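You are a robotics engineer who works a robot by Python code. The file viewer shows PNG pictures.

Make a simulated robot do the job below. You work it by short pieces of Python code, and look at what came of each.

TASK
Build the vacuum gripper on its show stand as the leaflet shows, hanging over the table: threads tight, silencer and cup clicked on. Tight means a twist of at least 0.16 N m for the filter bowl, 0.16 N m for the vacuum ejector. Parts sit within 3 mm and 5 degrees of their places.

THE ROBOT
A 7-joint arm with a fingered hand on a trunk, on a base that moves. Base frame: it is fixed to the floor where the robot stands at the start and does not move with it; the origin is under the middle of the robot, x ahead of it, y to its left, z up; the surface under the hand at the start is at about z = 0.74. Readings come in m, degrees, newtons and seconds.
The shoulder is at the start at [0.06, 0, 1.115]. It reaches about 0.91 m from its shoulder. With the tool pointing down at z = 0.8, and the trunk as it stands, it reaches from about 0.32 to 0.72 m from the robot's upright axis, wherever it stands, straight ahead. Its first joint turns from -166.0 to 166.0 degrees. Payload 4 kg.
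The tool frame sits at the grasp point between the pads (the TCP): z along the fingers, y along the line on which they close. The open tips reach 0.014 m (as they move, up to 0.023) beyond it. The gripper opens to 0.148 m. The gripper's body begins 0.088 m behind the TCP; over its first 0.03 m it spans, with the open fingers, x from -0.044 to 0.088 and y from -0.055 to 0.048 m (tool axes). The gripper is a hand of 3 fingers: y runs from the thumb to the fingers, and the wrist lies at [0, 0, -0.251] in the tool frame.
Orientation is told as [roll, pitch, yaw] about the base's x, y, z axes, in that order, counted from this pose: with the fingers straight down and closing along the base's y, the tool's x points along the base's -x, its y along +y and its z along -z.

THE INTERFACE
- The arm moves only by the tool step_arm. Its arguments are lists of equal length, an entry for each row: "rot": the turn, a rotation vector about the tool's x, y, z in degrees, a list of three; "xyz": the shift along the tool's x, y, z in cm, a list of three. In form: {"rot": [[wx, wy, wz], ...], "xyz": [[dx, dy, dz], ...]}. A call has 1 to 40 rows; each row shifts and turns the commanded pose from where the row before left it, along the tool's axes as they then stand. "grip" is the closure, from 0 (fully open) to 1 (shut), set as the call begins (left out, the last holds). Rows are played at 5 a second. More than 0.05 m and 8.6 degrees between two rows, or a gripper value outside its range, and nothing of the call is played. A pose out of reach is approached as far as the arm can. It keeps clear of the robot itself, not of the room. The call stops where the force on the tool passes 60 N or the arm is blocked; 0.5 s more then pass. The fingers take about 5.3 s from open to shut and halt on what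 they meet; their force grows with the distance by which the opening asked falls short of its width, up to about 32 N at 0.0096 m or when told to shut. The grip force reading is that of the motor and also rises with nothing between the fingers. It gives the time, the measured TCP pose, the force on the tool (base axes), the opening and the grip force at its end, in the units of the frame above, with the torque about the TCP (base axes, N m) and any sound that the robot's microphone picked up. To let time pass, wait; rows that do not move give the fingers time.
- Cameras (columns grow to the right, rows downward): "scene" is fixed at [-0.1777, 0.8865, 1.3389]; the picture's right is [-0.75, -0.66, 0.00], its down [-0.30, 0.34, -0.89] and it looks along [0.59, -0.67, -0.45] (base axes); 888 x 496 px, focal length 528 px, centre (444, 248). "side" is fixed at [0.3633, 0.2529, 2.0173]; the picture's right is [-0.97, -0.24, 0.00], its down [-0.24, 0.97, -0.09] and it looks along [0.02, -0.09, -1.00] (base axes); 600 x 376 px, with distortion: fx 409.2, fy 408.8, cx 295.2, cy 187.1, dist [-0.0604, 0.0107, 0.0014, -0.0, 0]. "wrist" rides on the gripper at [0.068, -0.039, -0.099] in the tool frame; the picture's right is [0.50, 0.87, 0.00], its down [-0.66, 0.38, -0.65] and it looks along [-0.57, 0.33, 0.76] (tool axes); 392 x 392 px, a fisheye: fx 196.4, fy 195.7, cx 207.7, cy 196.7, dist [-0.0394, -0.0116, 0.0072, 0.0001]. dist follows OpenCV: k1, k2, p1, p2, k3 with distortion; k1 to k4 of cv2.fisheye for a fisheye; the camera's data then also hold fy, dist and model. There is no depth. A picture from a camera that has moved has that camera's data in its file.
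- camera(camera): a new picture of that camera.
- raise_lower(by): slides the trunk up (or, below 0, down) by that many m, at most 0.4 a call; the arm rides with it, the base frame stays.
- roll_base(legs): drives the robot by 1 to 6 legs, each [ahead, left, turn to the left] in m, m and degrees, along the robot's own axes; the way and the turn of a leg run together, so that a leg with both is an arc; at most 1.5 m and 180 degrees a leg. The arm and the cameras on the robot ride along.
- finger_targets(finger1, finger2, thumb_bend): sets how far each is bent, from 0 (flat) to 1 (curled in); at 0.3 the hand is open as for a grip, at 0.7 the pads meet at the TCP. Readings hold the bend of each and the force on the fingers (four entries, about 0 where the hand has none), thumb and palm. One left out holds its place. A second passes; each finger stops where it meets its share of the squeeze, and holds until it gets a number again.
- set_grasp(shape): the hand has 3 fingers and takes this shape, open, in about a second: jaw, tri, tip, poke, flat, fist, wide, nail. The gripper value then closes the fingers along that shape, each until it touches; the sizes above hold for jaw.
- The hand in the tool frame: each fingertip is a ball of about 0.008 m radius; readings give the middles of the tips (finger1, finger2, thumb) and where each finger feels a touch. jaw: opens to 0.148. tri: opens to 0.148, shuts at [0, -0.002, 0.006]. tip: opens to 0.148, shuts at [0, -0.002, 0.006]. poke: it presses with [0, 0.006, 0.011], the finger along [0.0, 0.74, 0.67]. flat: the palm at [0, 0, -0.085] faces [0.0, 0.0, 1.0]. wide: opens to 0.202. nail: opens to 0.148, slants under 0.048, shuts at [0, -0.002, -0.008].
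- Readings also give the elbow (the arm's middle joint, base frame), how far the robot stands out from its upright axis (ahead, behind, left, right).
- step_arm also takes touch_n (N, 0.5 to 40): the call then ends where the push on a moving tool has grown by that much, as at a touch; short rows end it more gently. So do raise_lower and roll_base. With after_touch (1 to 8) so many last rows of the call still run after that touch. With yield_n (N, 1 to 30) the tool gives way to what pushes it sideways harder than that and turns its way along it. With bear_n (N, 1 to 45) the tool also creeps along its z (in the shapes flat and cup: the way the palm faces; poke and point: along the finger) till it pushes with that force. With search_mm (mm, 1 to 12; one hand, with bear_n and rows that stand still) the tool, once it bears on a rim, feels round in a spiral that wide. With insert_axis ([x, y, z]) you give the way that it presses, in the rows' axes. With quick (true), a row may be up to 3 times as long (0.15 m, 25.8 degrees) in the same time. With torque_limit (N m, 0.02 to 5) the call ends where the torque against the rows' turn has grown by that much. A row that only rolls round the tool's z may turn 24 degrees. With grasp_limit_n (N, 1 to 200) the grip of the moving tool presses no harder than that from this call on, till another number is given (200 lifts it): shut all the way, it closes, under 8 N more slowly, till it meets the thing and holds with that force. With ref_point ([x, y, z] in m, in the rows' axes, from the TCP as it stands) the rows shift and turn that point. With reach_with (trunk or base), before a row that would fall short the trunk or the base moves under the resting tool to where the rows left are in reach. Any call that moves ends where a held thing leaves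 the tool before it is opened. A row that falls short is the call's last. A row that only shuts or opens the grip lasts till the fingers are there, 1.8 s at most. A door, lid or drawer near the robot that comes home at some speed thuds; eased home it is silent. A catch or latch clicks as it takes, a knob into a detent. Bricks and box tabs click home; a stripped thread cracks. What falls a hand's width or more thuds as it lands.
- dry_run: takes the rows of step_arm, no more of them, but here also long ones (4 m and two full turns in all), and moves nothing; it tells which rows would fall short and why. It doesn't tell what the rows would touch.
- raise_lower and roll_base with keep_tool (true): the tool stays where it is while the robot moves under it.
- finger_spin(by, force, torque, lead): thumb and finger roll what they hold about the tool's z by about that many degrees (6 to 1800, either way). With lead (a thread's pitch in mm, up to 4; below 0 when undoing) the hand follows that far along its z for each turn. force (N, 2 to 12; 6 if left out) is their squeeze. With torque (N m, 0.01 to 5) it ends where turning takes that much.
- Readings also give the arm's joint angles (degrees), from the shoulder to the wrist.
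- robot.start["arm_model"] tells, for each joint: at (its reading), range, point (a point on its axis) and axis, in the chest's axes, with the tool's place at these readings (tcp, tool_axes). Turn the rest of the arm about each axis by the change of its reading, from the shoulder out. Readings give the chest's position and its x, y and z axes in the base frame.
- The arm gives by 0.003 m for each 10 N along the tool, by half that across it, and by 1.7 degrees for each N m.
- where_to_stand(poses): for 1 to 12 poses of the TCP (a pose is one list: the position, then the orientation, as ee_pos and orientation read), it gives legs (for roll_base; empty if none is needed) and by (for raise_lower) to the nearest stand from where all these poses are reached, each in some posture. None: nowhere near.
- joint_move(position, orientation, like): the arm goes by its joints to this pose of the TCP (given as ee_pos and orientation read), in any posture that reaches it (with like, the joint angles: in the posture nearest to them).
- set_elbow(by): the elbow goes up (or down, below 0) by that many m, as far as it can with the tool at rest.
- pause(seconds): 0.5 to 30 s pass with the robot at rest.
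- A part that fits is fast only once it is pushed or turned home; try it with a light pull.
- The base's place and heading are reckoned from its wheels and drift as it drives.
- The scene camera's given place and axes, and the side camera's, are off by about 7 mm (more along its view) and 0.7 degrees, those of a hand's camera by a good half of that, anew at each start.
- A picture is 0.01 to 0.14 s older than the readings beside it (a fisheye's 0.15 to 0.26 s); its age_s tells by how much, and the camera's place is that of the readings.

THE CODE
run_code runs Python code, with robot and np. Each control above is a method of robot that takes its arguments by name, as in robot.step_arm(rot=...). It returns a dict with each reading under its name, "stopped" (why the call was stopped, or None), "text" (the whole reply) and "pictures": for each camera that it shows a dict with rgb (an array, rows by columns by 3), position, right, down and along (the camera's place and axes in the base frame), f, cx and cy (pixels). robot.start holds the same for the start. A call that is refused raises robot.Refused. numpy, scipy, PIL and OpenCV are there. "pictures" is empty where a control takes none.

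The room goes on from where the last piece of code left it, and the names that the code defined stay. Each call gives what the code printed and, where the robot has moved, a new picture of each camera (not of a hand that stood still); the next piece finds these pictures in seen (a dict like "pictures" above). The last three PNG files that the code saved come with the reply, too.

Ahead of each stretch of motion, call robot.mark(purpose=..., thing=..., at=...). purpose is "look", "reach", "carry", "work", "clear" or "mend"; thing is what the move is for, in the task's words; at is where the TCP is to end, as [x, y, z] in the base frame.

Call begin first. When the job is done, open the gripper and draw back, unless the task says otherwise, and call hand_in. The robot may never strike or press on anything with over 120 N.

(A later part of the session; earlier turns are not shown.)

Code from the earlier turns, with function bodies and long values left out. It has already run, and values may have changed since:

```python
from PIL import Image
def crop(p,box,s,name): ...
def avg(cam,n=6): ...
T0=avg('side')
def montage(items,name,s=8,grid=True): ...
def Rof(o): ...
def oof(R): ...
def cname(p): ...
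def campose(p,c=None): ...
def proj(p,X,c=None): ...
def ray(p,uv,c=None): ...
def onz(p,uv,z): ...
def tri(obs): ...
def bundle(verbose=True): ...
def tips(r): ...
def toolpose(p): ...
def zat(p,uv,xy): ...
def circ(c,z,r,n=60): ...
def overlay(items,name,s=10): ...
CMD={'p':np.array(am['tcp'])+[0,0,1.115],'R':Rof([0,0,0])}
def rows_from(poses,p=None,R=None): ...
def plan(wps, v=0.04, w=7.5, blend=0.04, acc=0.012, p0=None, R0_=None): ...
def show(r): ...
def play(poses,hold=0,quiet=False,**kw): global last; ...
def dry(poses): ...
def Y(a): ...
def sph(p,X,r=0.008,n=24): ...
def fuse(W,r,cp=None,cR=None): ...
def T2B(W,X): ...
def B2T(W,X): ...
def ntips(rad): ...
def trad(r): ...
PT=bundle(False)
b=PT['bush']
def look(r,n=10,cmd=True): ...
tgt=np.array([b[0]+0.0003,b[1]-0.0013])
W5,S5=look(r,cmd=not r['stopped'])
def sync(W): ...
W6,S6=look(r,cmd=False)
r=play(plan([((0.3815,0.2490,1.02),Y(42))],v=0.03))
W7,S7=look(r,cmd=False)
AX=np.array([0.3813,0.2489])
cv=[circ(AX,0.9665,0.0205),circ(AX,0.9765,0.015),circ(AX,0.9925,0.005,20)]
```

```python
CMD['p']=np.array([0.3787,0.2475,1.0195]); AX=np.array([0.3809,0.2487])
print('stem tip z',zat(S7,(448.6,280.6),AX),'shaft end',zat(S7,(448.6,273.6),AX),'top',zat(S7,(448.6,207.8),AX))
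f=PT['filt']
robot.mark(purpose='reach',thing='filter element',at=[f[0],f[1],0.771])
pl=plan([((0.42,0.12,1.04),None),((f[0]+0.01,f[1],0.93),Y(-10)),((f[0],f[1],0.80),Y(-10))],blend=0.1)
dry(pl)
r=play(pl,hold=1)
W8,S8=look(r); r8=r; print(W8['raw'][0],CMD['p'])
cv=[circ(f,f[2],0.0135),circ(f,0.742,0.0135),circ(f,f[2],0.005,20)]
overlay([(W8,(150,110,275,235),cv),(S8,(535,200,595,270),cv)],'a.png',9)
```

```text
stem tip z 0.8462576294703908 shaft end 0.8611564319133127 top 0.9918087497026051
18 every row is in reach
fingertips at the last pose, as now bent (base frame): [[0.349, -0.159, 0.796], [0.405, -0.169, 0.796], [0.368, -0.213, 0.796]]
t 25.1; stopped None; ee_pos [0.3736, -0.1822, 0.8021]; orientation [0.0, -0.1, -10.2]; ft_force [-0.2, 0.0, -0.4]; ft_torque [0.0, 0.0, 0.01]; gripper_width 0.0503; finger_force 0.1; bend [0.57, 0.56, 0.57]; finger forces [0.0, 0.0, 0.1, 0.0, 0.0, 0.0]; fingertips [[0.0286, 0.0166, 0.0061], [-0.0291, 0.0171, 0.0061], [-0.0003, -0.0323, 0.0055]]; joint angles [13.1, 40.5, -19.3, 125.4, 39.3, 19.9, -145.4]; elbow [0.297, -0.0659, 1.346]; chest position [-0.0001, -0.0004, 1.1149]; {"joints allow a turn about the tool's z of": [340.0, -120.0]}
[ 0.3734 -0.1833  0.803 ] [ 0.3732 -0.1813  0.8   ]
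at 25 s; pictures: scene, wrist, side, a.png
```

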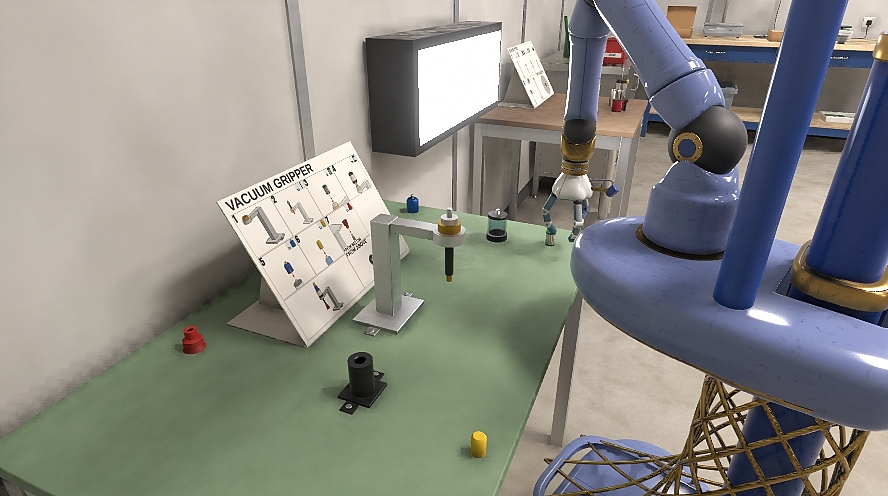

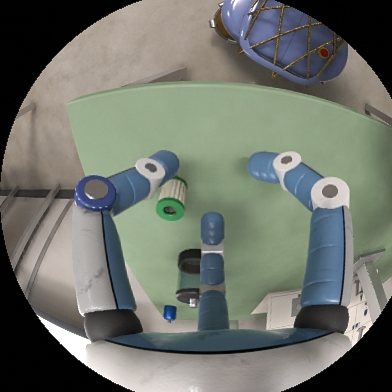

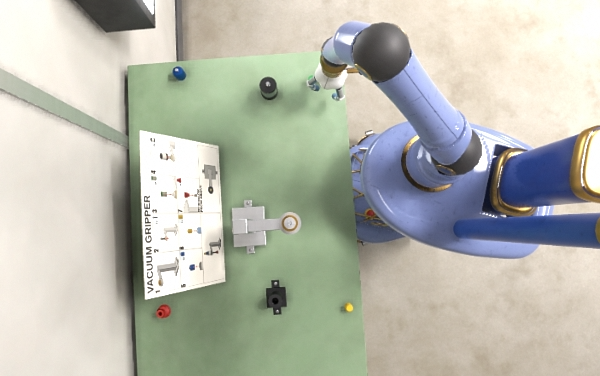

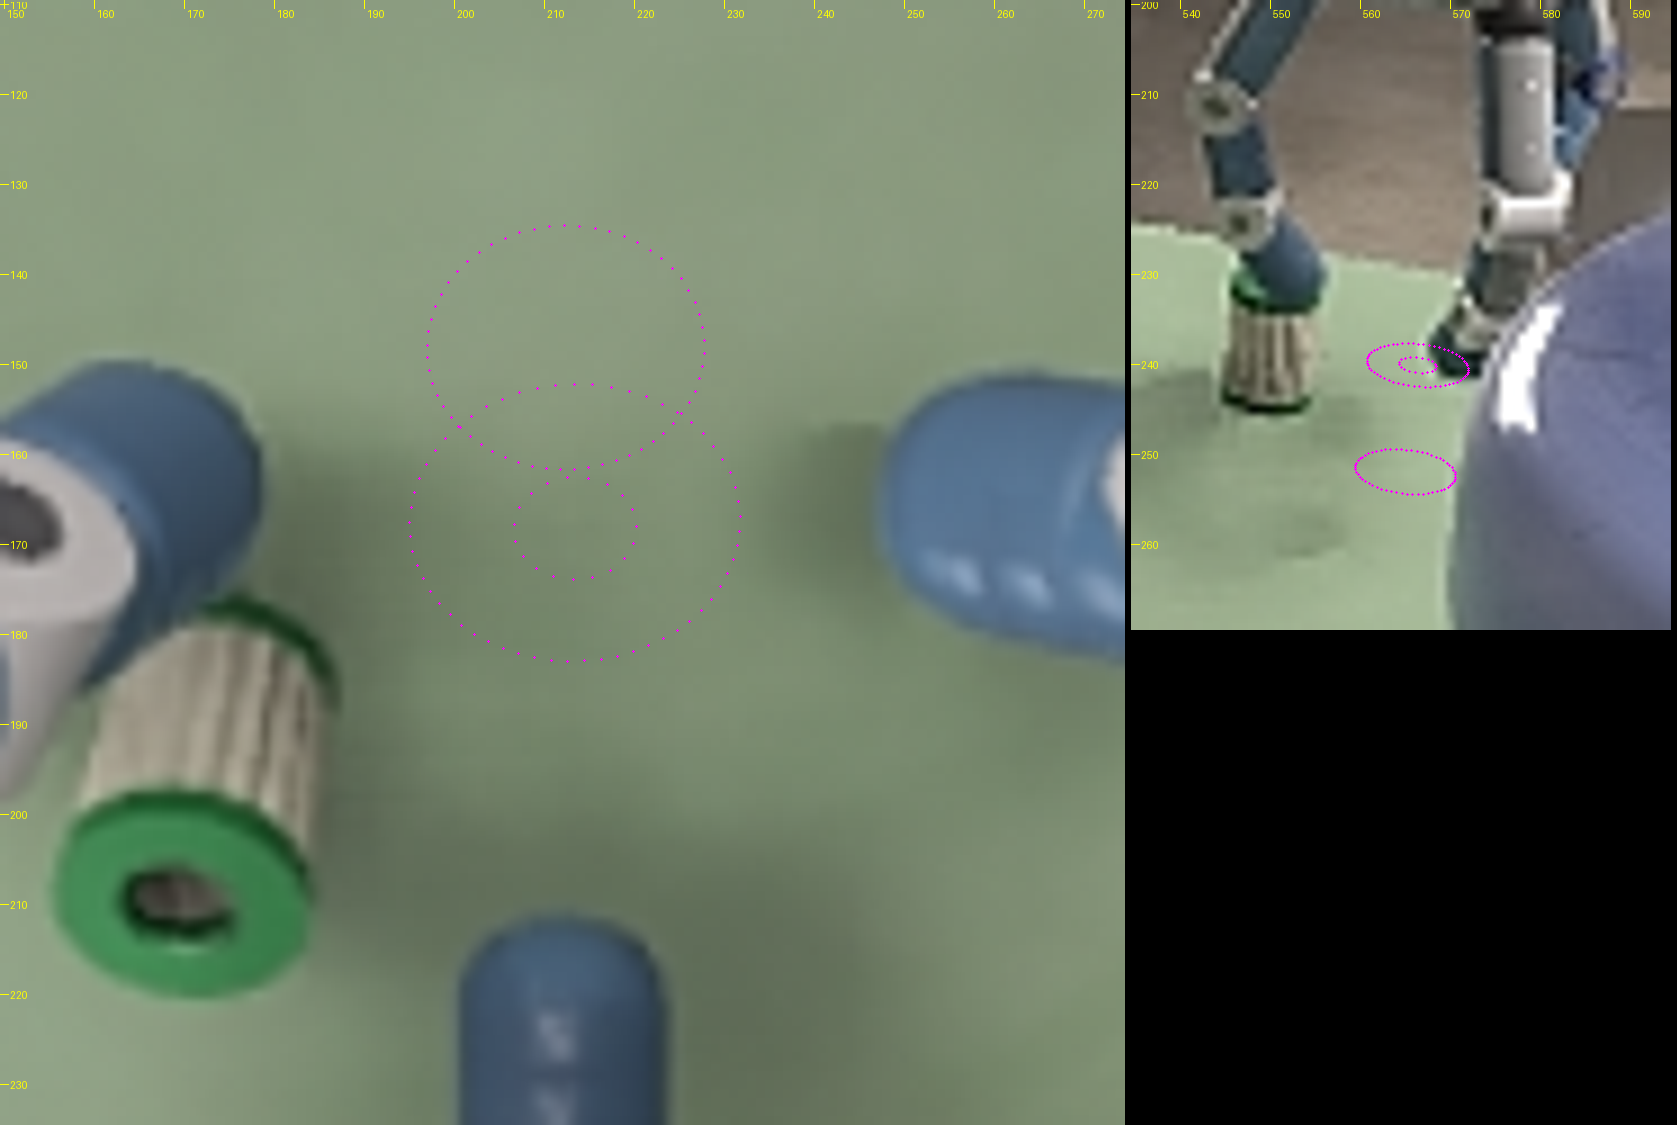

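```python
print(r8['text'])
f=tri([(W8,(169.6,209.3)),(S8,(550.5,231.0))]); print(f,onz(W8,(169.6,209.3),0.7752))
T8=avg('side',3); W8b,S8b=look(r8)
cv=[circ(f,f[2],0.0135),circ(f,0.742,0.0135),circ(f,f[2],0.005,20)]
overlay([(W8b,(140,160,220,240),cv),(S8b,(535,200,595,270),cv),(T8,(285,55,345,110),cv)],'a.png',9)
Image.fromarray(np.clip(np.abs(T8['rgb'].astype(int)-T0['rgb'])*3,0,255).astype(np.uint8)).resize((1200,752)).save('b.png')
```

```text
t: 25.1
ee_pos: [0.3736, -0.1822, 0.8021]
orientation: [0.0, -0.1, -10.2]
ft_force: [-0.2, 0.0, -0.4]
ft_torque: [0.0, 0.0, 0.01]
gripper_width: 0.0503
finger_force: 0.1
shape: jaw
bend: [0.57, 0.56, 0.57]
finger forces: [0.0, 0.0, 0.1, 0.0, 0.0, 0.0]
fingertips: [[0.0286, 0.0166, 0.0061], [-0.0291, 0.0171, 0.0061], [-0.0003, -0.0323, 0.0055]]
joint angles: [13.1, 40.5, -19.3, 125.4, 39.3, 19.9, -145.4]
elbow: [0.297, -0.0659, 1.346]
joints allow a turn about the tool's z of: [340.0, -120.0]
trunk travel left (down, up): [-0.55, 0.04]
robot x, y, heading: [0.0009, -0.0016, -0.1]
stands out: [0.444, 0.285, 0.341, 0.261]
chest position: [-0.0001, -0.0004, 1.1149]
chest axes: [[1.0, 0.0, 0.0], [0.0, 1.0, 0.0], [0.0, 0.0, 1.0]]
[ 0.4295 -0.202   0.7731] [ 0.4253 -0.2023  0.7752]
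at 25 s; pictures: a.png, b.png
```

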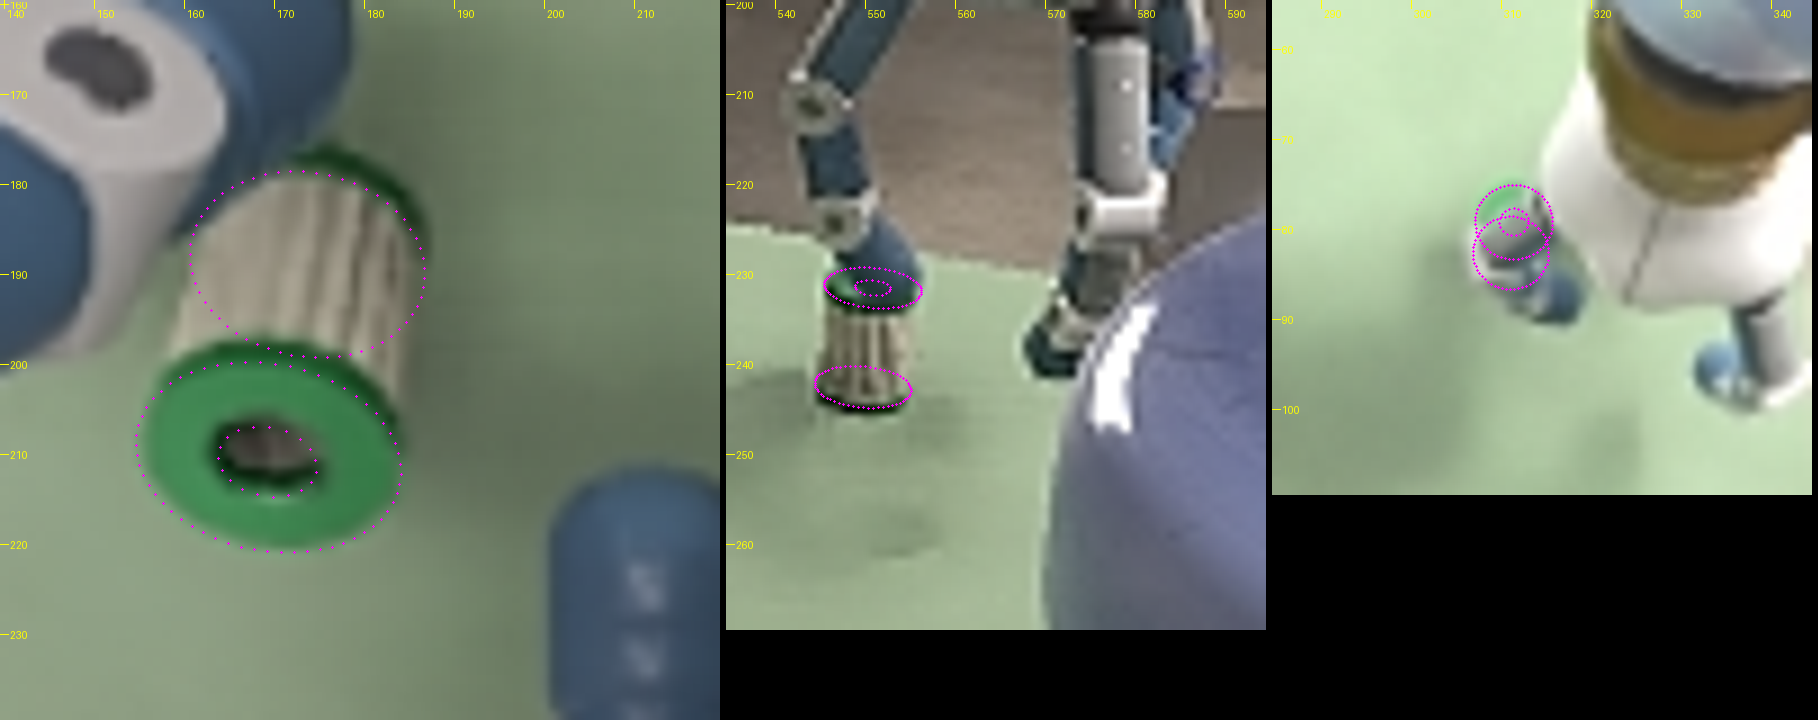

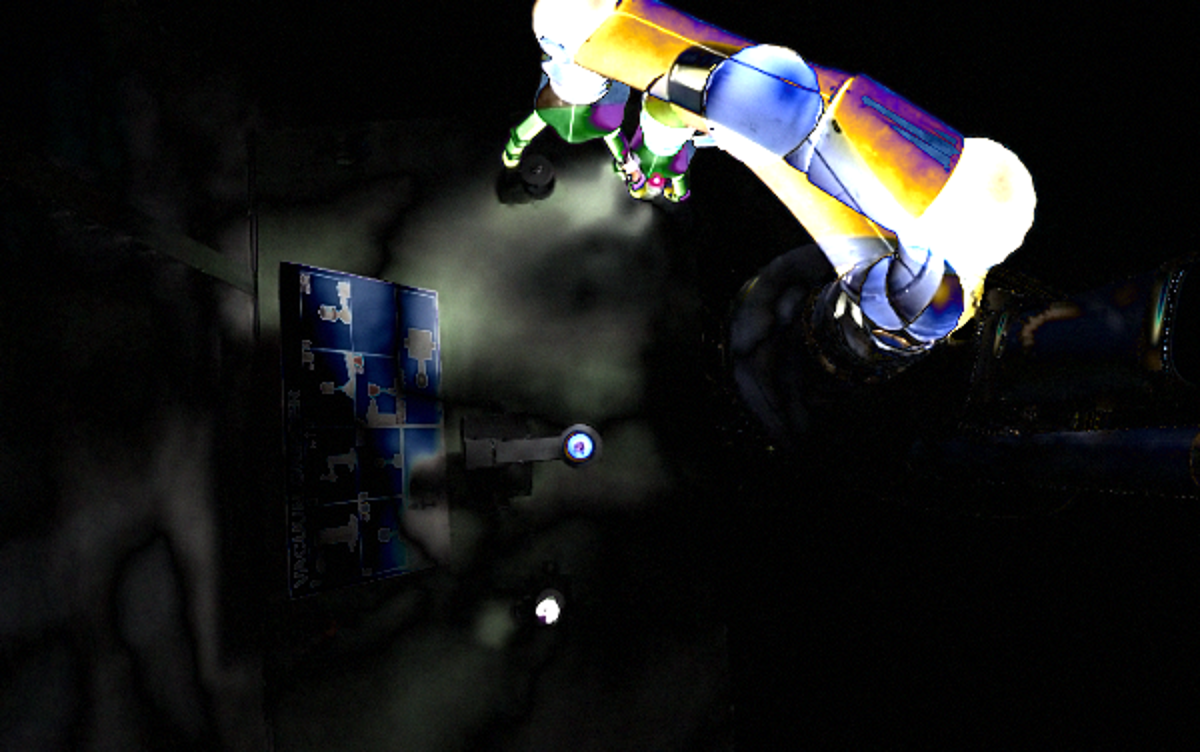

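```python
robot.mark(purpose='reach',thing='filter element',at=[f[0],f[1],0.769])
r=play(plan([((0.405,-0.193,0.812),None),((f[0]-0.0005,f[1]+0.0005,0.797),Y(-10))],v=0.025,blend=0.03),hold=1)
W9,S9=look(r); r9=r; print(W9['raw'][0],CMD['p'])
cv=[circ(f,f[2],0.013),circ(f,0.739,0.013),circ(f,f[2],0.005,20)]
overlay([(W9,(150,110,275,235),cv),(S9,(520,200,580,270),cv)],'a.png',9)
```

```text
t 26.7; stopped None; ee_pos [0.4286, -0.2027, 0.799]; orientation [0.1, -0.1, -10.2]; ft_force [0.4, 0.1, 1.0]; ft_torque [0.02, 0.01, 0.02]; gripper_width 0.0503; finger_force 0.1; bend [0.57, 0.56, 0.57]; finger forces [0.1, 0.0, 0.1, 0.0, 0.0, 0.1]; fingertips [[0.0286, 0.0166, 0.0061], [-0.0291, 0.0171, 0.0061], [-0.0003, -0.0323, 0.0055]]; joint angles [9.6, 46.7, -23.3, 112.9, 38.1, 28.0, -140.5]; elbow [0.322, -0.0602, 1.3201]; chest position [-0.0, -0.0004, 1.1155]; {"joints allow a turn about the tool's z of": [340.0, -120.0]}
[ 0.4288 -0.2017  0.7986] [ 0.429  -0.2015  0.797 ]
at 27 s; pictures: scene, wrist, side, a.png
```

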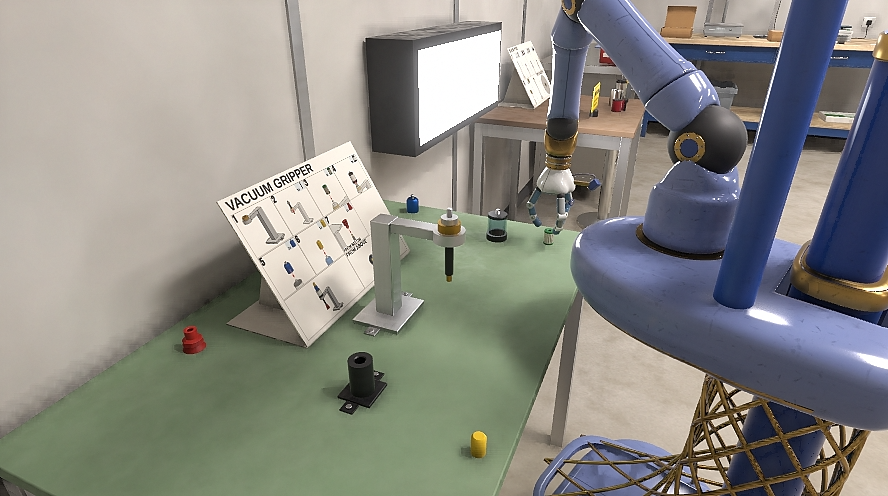

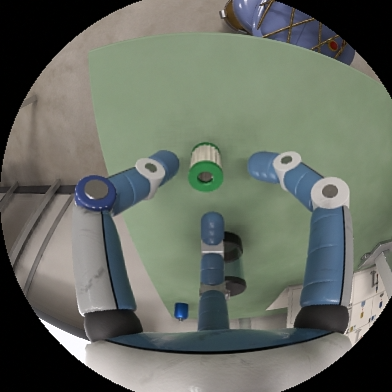

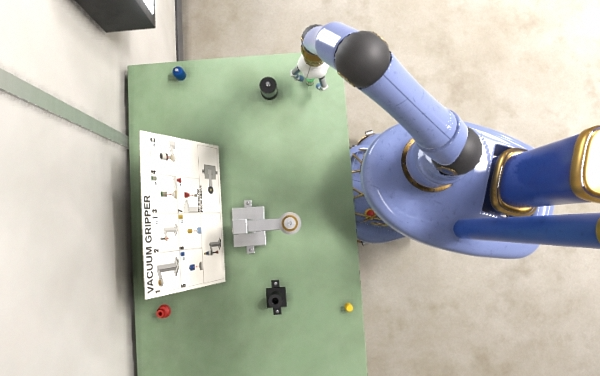

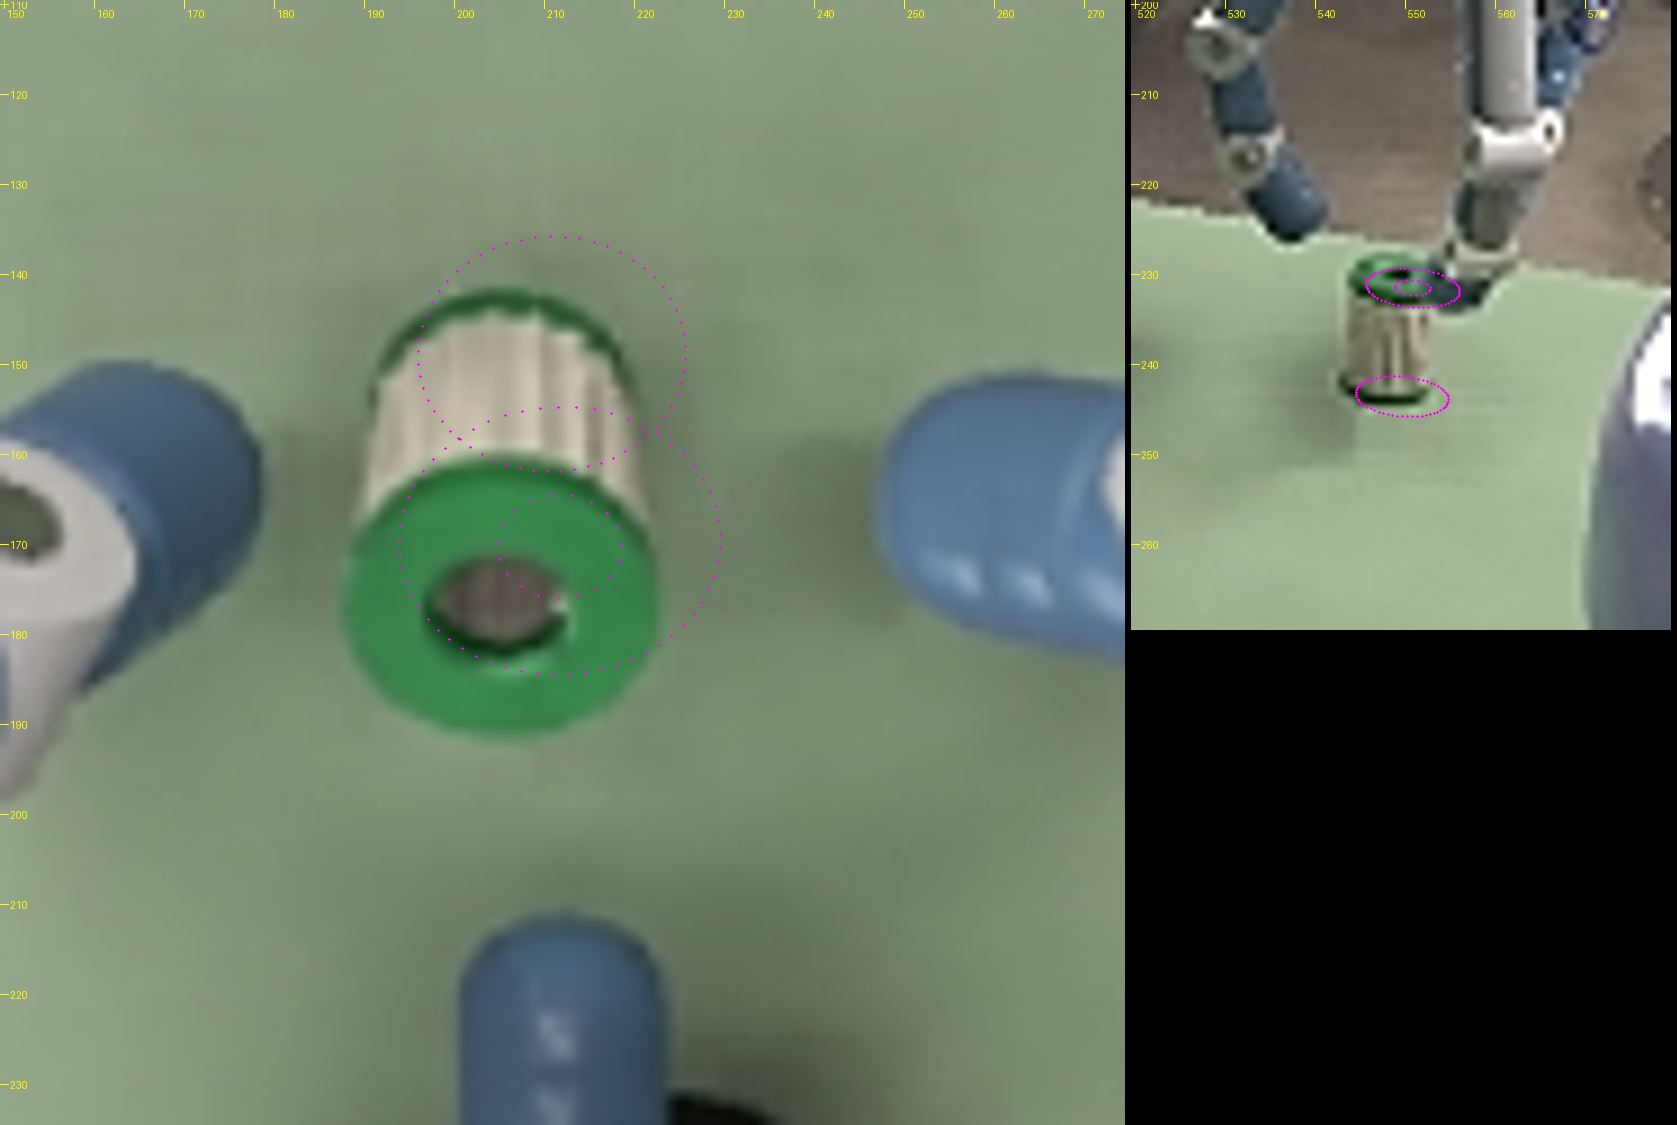

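```python
r=robot.pause(seconds=0.5)
W9b,S9b=look(r)
f=tri([(W9,(205.2,177.3)),(S9,(548.8,229.9))]); print(f,onz(W9,(205.2,177.3),0.7735))
cv=[circ(f,f[2],0.013),circ(f,0.739,0.013),circ(f,f[2],0.005,20)]
overlay([(W9b,(150,110,275,235),cv),(S9b,(520,200,580,270),cv)],'a.png',9)
```

```text
[ 0.4368 -0.2045  0.7742] [ 0.4368 -0.2044  0.7735]
at 27 s; pictures: scene, wrist, side, a.png
```

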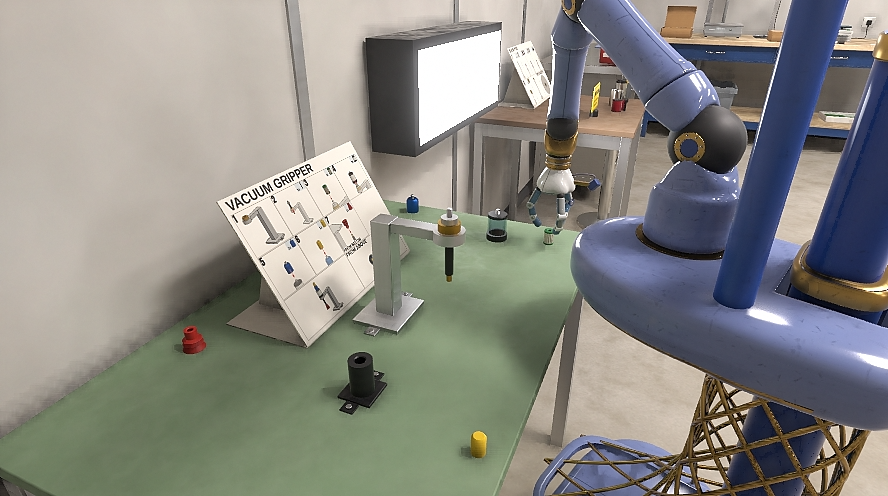

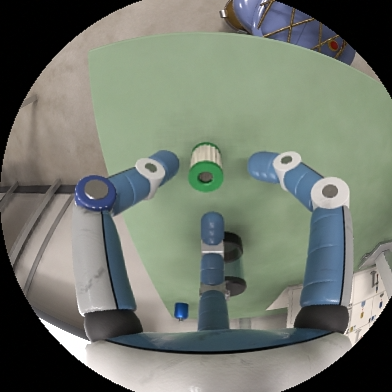

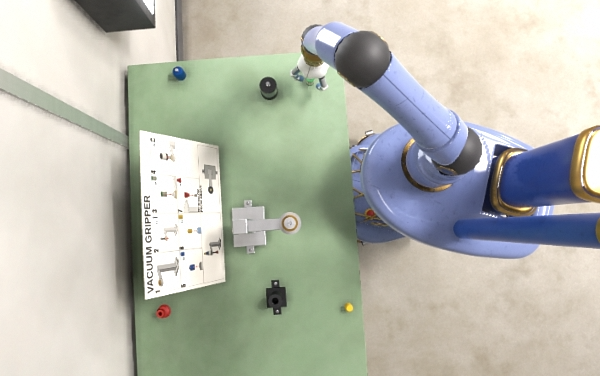

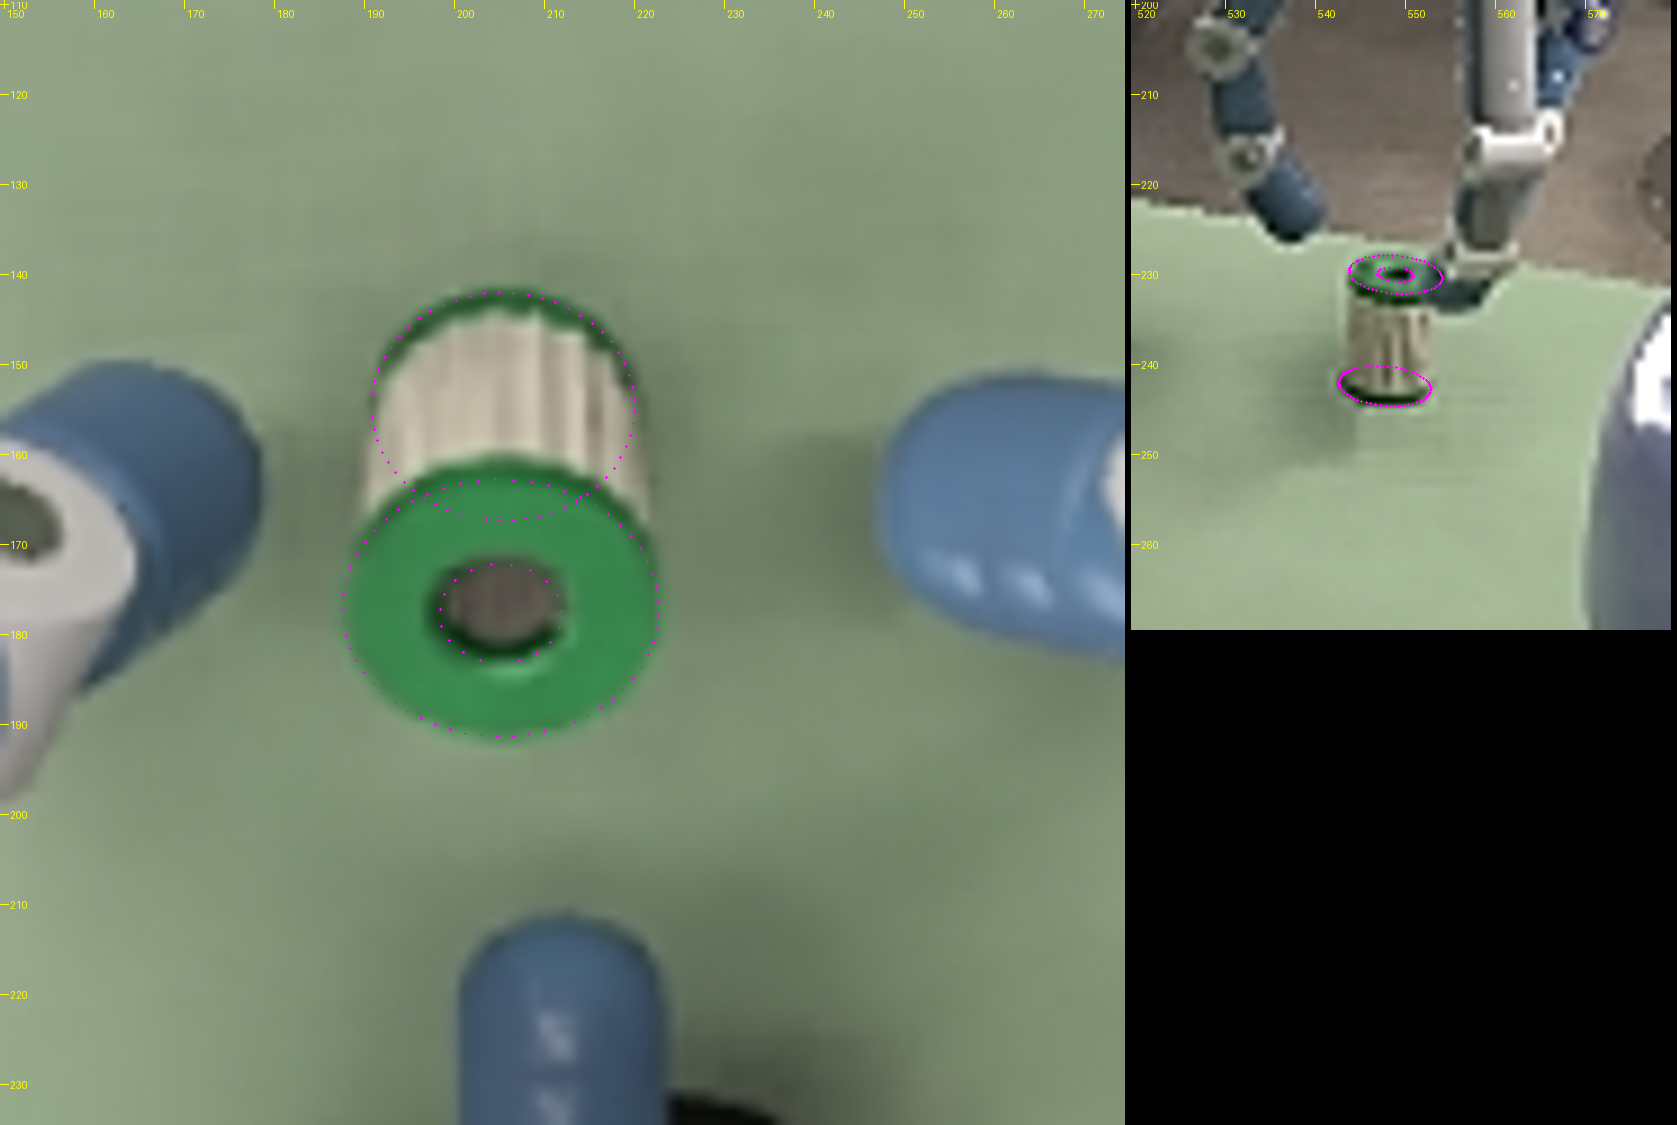

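```python
robot.mark(purpose='reach',thing='filter element',at=[f[0],f[1],0.768])
play(plan([((f[0],f[1]+0.0003,0.785),None),((f[0],f[1]+0.0003,0.767),Y(-10))],v=0.02,acc=0.008,blend=0.012))
r=play([],hold=1,grip=1.0,grasp_limit_n=12)
W10,S10=look(r); print(W10['raw'][0],CMD['p'])
overlay([(W10,(150,110,275,235),cv),(S10,(520,200,580,270),cv)],'a.png',9)
```

```text
t 28.4; stopped None; ee_pos [0.4376, -0.2035, 0.7674]; orientation [0.1, -0.1, -10.1]; ft_force [0.0, 0.1, 0.3]; ft_torque [-0.02, -0.01, -0.03]; gripper_width 0.0503; finger_force 0.0; bend [0.57, 0.56, 0.57]; finger forces [0.0, 0.0, 0.0, 0.0, 0.0, 0.0]; fingertips [[0.0286, 0.0166, 0.0061], [-0.0291, 0.0171, 0.0061], [-0.0003, -0.0323, 0.0055]]; joint angles [11.6, 51.3, -20.4, 110.0, 39.2, 25.7, -140.9]; elbow [0.3391, -0.0706, 1.2958]; chest position [-0.0, -0.0004, 1.1155]; {"joints allow a turn about the tool's z of": [330.0, -120.0]}
t 30.3; stopped None; ee_pos [0.4374, -0.2035, 0.7675]; orientation [0.1, -0.1, -10.2]; ft_force [-0.6, 0.6, 0.1]; ft_torque [-0.02, -0.03, 0.02]; gripper_width 0.0185; finger_force 12.1; bend [0.65, 0.64, 0.67]; finger forces [9.5, 11.1, 0.0, 0.0, 10.1, 0.1]; fingertips [[0.0156, 0.0089, 0.004], [-0.0168, 0.0101, 0.0057], [-0.0001, -0.0123, 0.0051]]; joint angles [11.7, 51.3, -20.4, 110.0, 39.2, 25.6, -140.9]; elbow [0.3349, -0.0712, 1.3005]; chest position [-0.0, -0.0004, 1.1155]; {'mean force': [-0.08, -0.05, 0.22], 'touch': [[0.0106, 0.0074, 0.0045], [-0.0134, 0.0087, 0.0053], [-0.0014, -0.0064, 0.0053]], "joints allow a turn about the tool's z of": [330.0, -120.0]}
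[ 0.4363 -0.2034  0.7683] [ 0.4368 -0.2042  0.767 ]
at 30 s; pictures: scene, wrist, side, a.png
```

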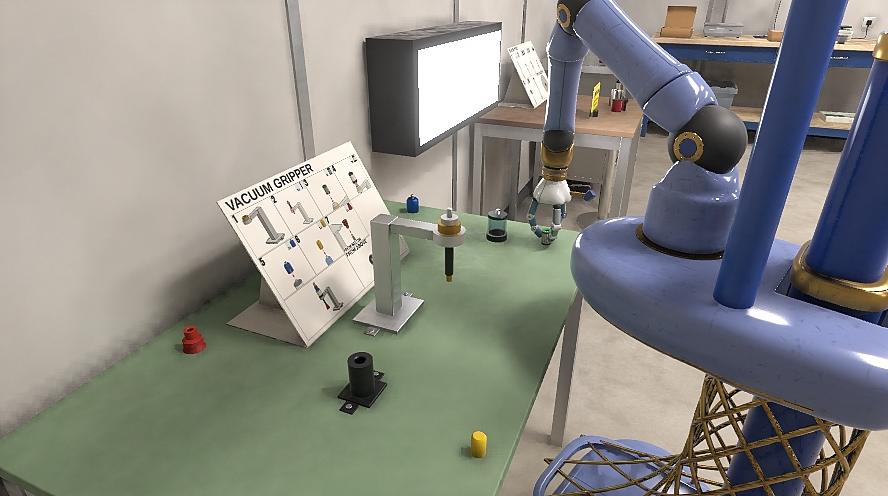

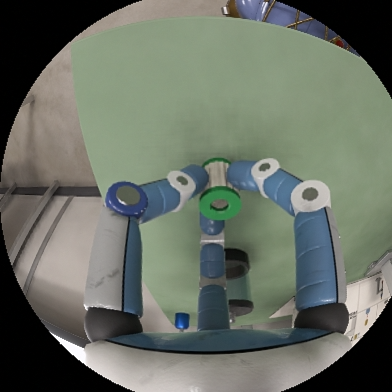

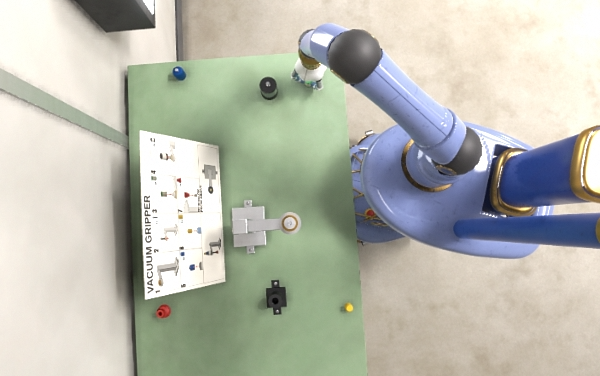

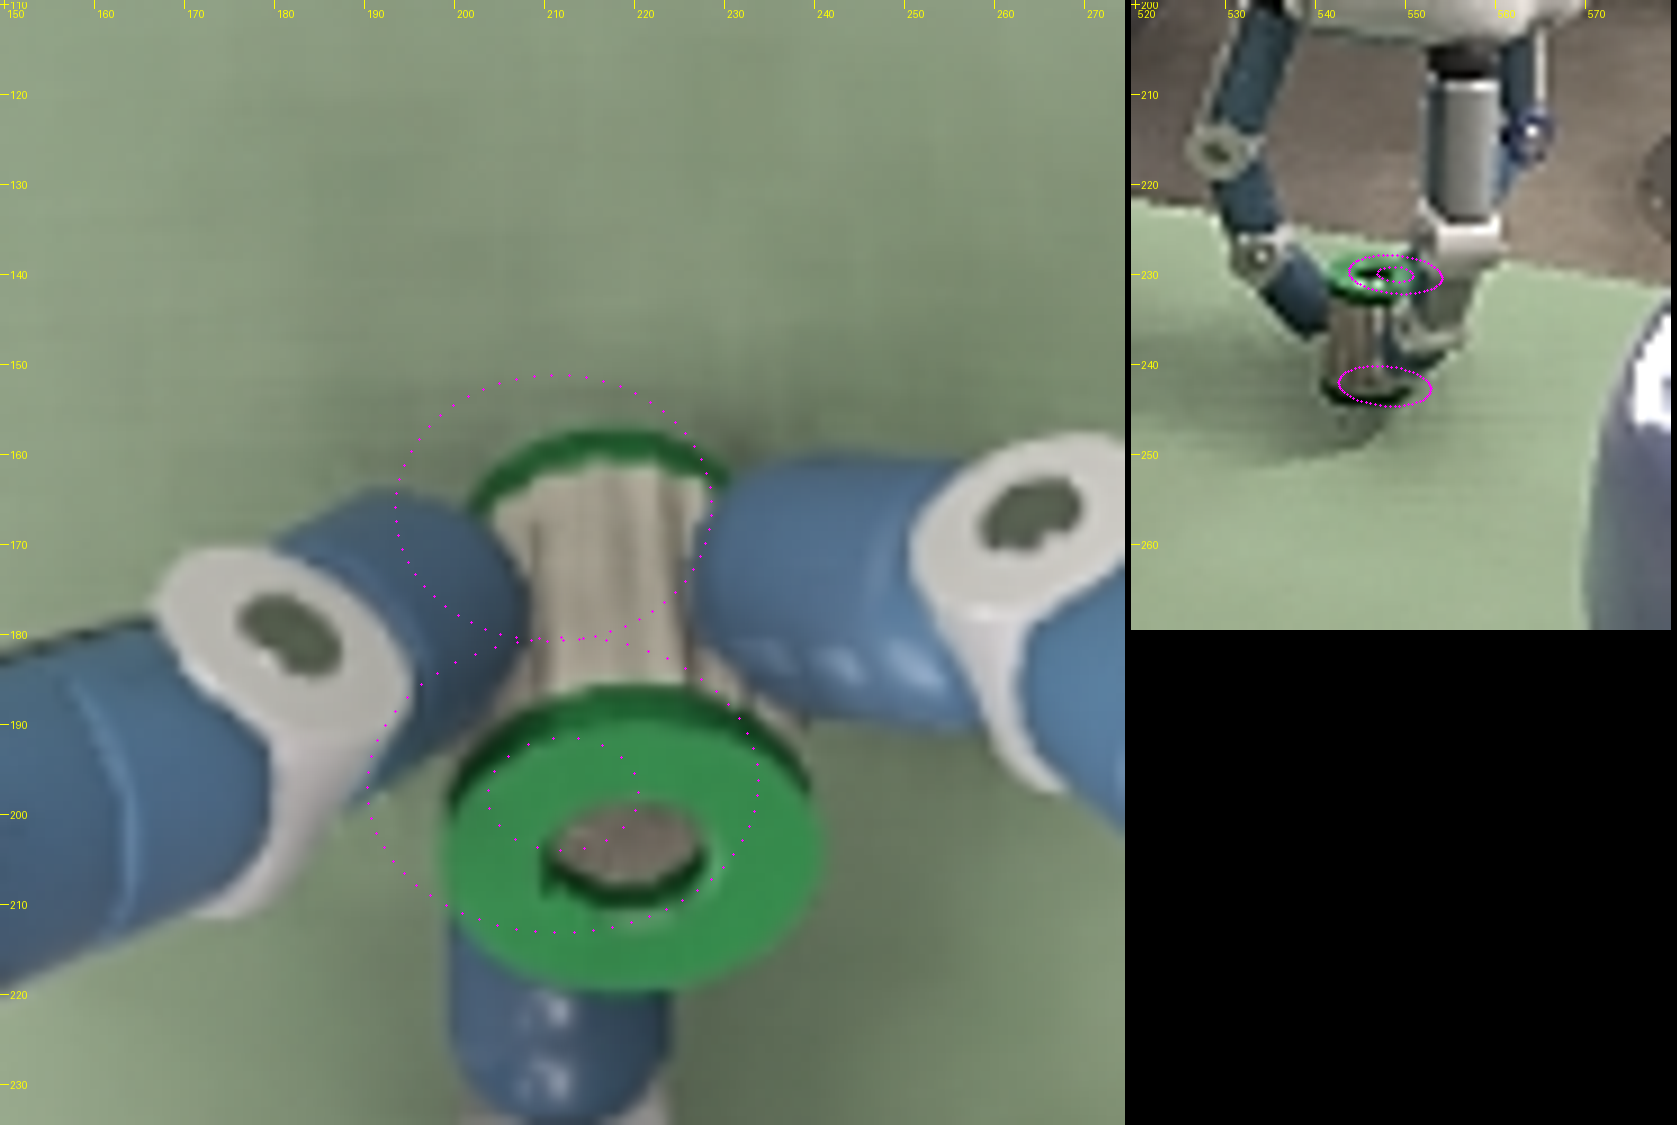

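```python
ft=B2T(W10,onz(W10,(219.6,205.3),0.7742)); print(ft)
Rp=Y(42); off=Rp@ft
tgt=np.r_[AX,0.992+0.010+0.035]-off; print(tgt)
robot.mark(purpose='carry',thing='filter element',at=(np.r_[AX,0.9765+0.035]-off).tolist())
p=CMD['p']
pl=plan([((p[0],p[1],0.80),Y(-10)),((p[0],p[1]+0.03,1.0),None),((0.42,0.10,1.08),None),((tgt[0],tgt[1],1.08),Rp),(tgt,Rp)],blend=[0.02,0.1,0.1,0.04])
r=play(pl,hold=2)
W11,S11=look(r); r11=r; print(W11['raw'][0],CMD['p'])
def tcirc(W,c,dz,r,n=50): return T2B(W,circ(c,c[2]+dz,r,n))
cv=[tcirc(W11,ft,0,0.013),tcirc(W11,ft,0.035,0.013),circ(AX,0.9665,0.0205),circ(AX,0.9765,0.0148),circ(AX,0.992,0.005,20)]
overlay([(W11,(165,110,265,235),cv),(S11,(420,160,480,250),cv)],'a.png',10)
```

```text
[-0.003   0.0064 -0.0069]
[0.383  0.242  1.0301]
t 35.2; stopped None; ee_pos [0.3836, 0.2416, 1.0303]; orientation [0.2, 0.0, 41.9]; ft_force [0.3, -0.5, -0.8]; ft_torque [-0.02, -0.01, -0.01]; gripper_width 0.0185; finger_force 11.9; bend [0.65, 0.64, 0.67]; finger forces [11.5, 12.6, 0.1, 0.0, 7.8, 0.1]; fingertips [[0.0162, 0.0099, 0.0055], [-0.0173, 0.011, 0.0055], [-0.0001, -0.0123, 0.0051]]; joint angles [-48.1, 13.9, -13.2, 110.6, 4.0, 55.9, -98.8]; elbow [0.1426, 0.0787, 1.4331]; chest position [-0.0001, -0.0003, 1.115]; {'mean force': [-0.41, 0.28, -0.74], 'touch': [[0.009, 0.0086, 0.0053], [-0.013, 0.0095, 0.0047], [-0.0004, -0.0068, 0.0047]], "joints allow a turn about the tool's z of": [320.0, -80.0]}
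[0.3832 0.2413 1.0322] [0.383  0.242  1.0301]
at 35 s; pictures: scene, wrist, side, a.png
```

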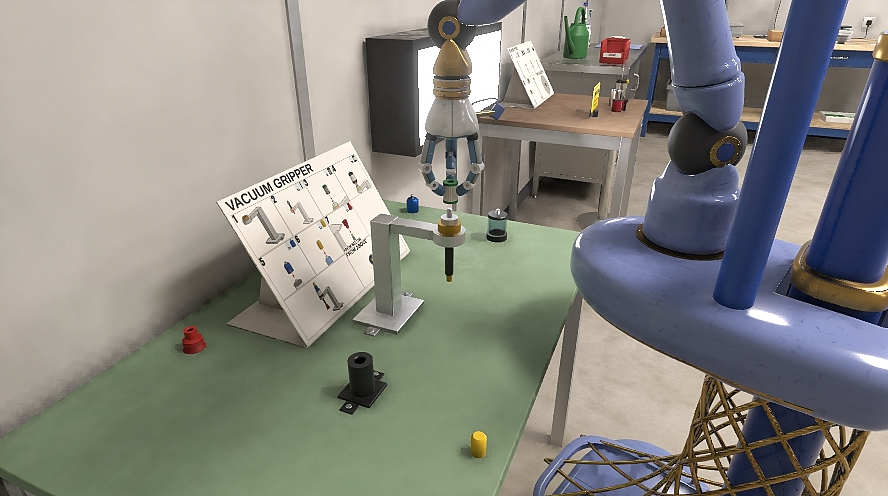

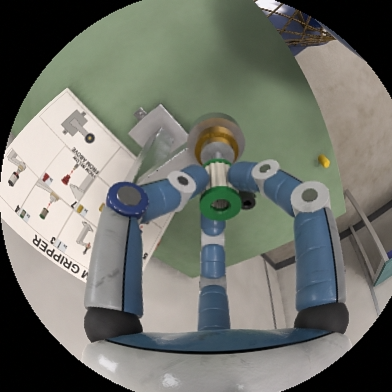

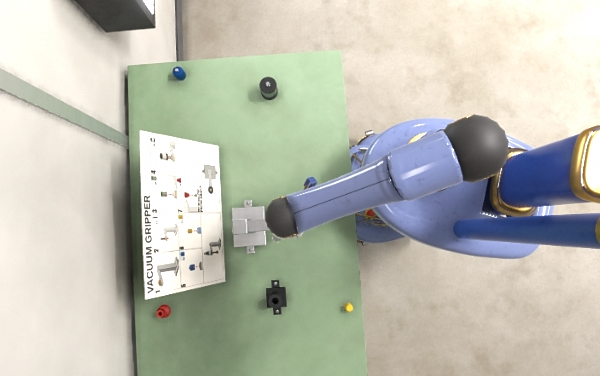

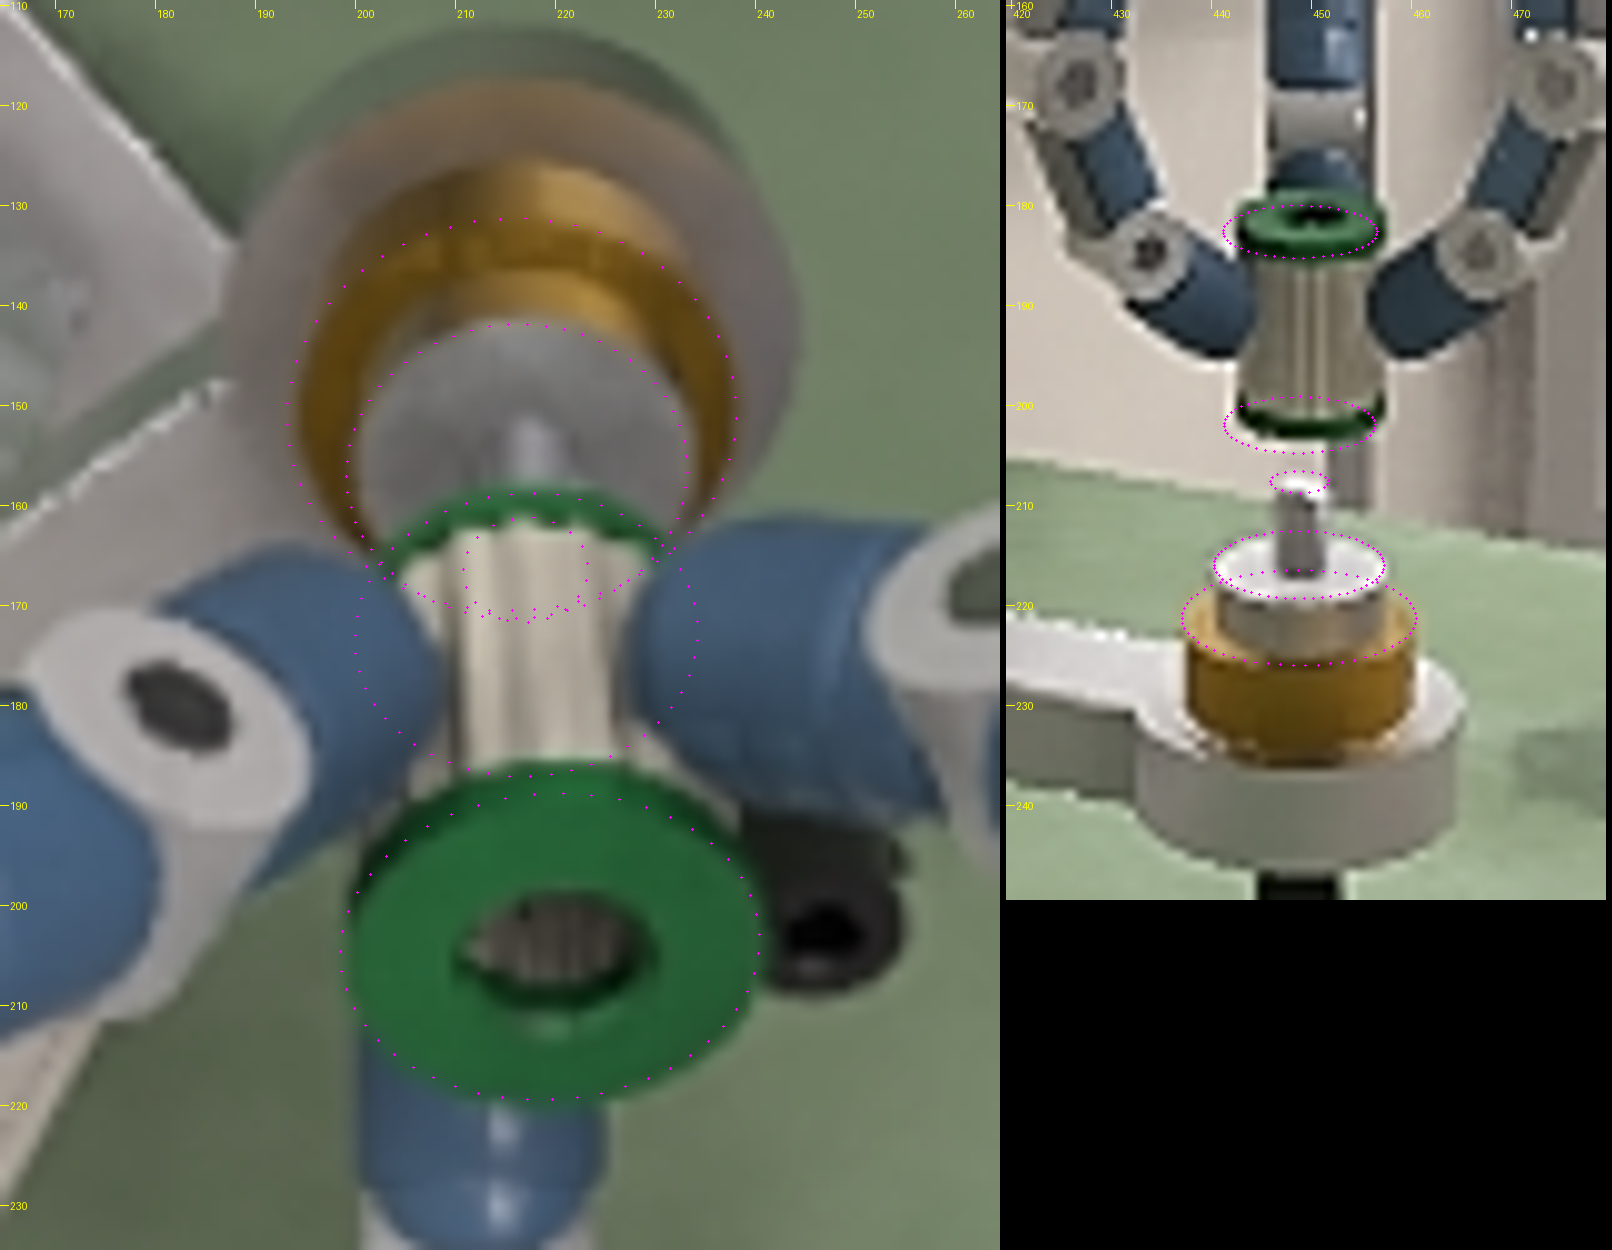

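```python
p=CMD['p']+[0,0.0022,0]
r=play(plan([(p-[0,0,0.006],Rp),(p-[0,0,0.031],Rp)],v=0.004,acc=0.004,blend=0.003),touch_n=6)
W12,S12=look(r,cmd=False); r12=r; print(W12['raw'][0],CMD['p'])
cv=[circ(AX,0.9665,0.0205),circ(AX,0.9765,0.0148),circ(AX,0.9765+0.035,0.013)]
overlay([(W12,(165,110,265,235),cv),(S12,(420,160,480,250),cv)],'a.png',10)
```

```text
t 37.4; stopped None; ee_pos [0.3842, 0.2445, 1.0006]; orientation [0.2, 0.0, 41.9]; ft_force [-0.6, -1.1, 3.3]; ft_torque [0.02, 0.0, -0.03]; gripper_width 0.0192; finger_force 12.2; bend [0.65, 0.64, 0.67]; finger forces [11.6, 12.4, 0.0, 0.1, 6.5, 0.0]; fingertips [[0.0162, 0.0099, 0.0055], [-0.0165, 0.0114, 0.0054], [-0.0001, -0.0123, 0.0051]]; joint angles [-47.6, 16.8, -12.4, 112.3, 4.9, 51.3, -99.2]; elbow [0.1557, 0.093, 1.4264]; chest position [-0.0002, -0.0004, 1.1151]; {'touch': [[0.0099, 0.0087, 0.0054], [-0.0129, 0.0094, 0.005], [-0.0011, -0.0071, 0.0061]], "joints allow a turn about the tool's z of": [320.0, -80.0]}
[0.3839 0.2437 1.0024] [0.383  0.2442 0.9991]
at 37 s; pictures: scene, wrist, side, a.png
```

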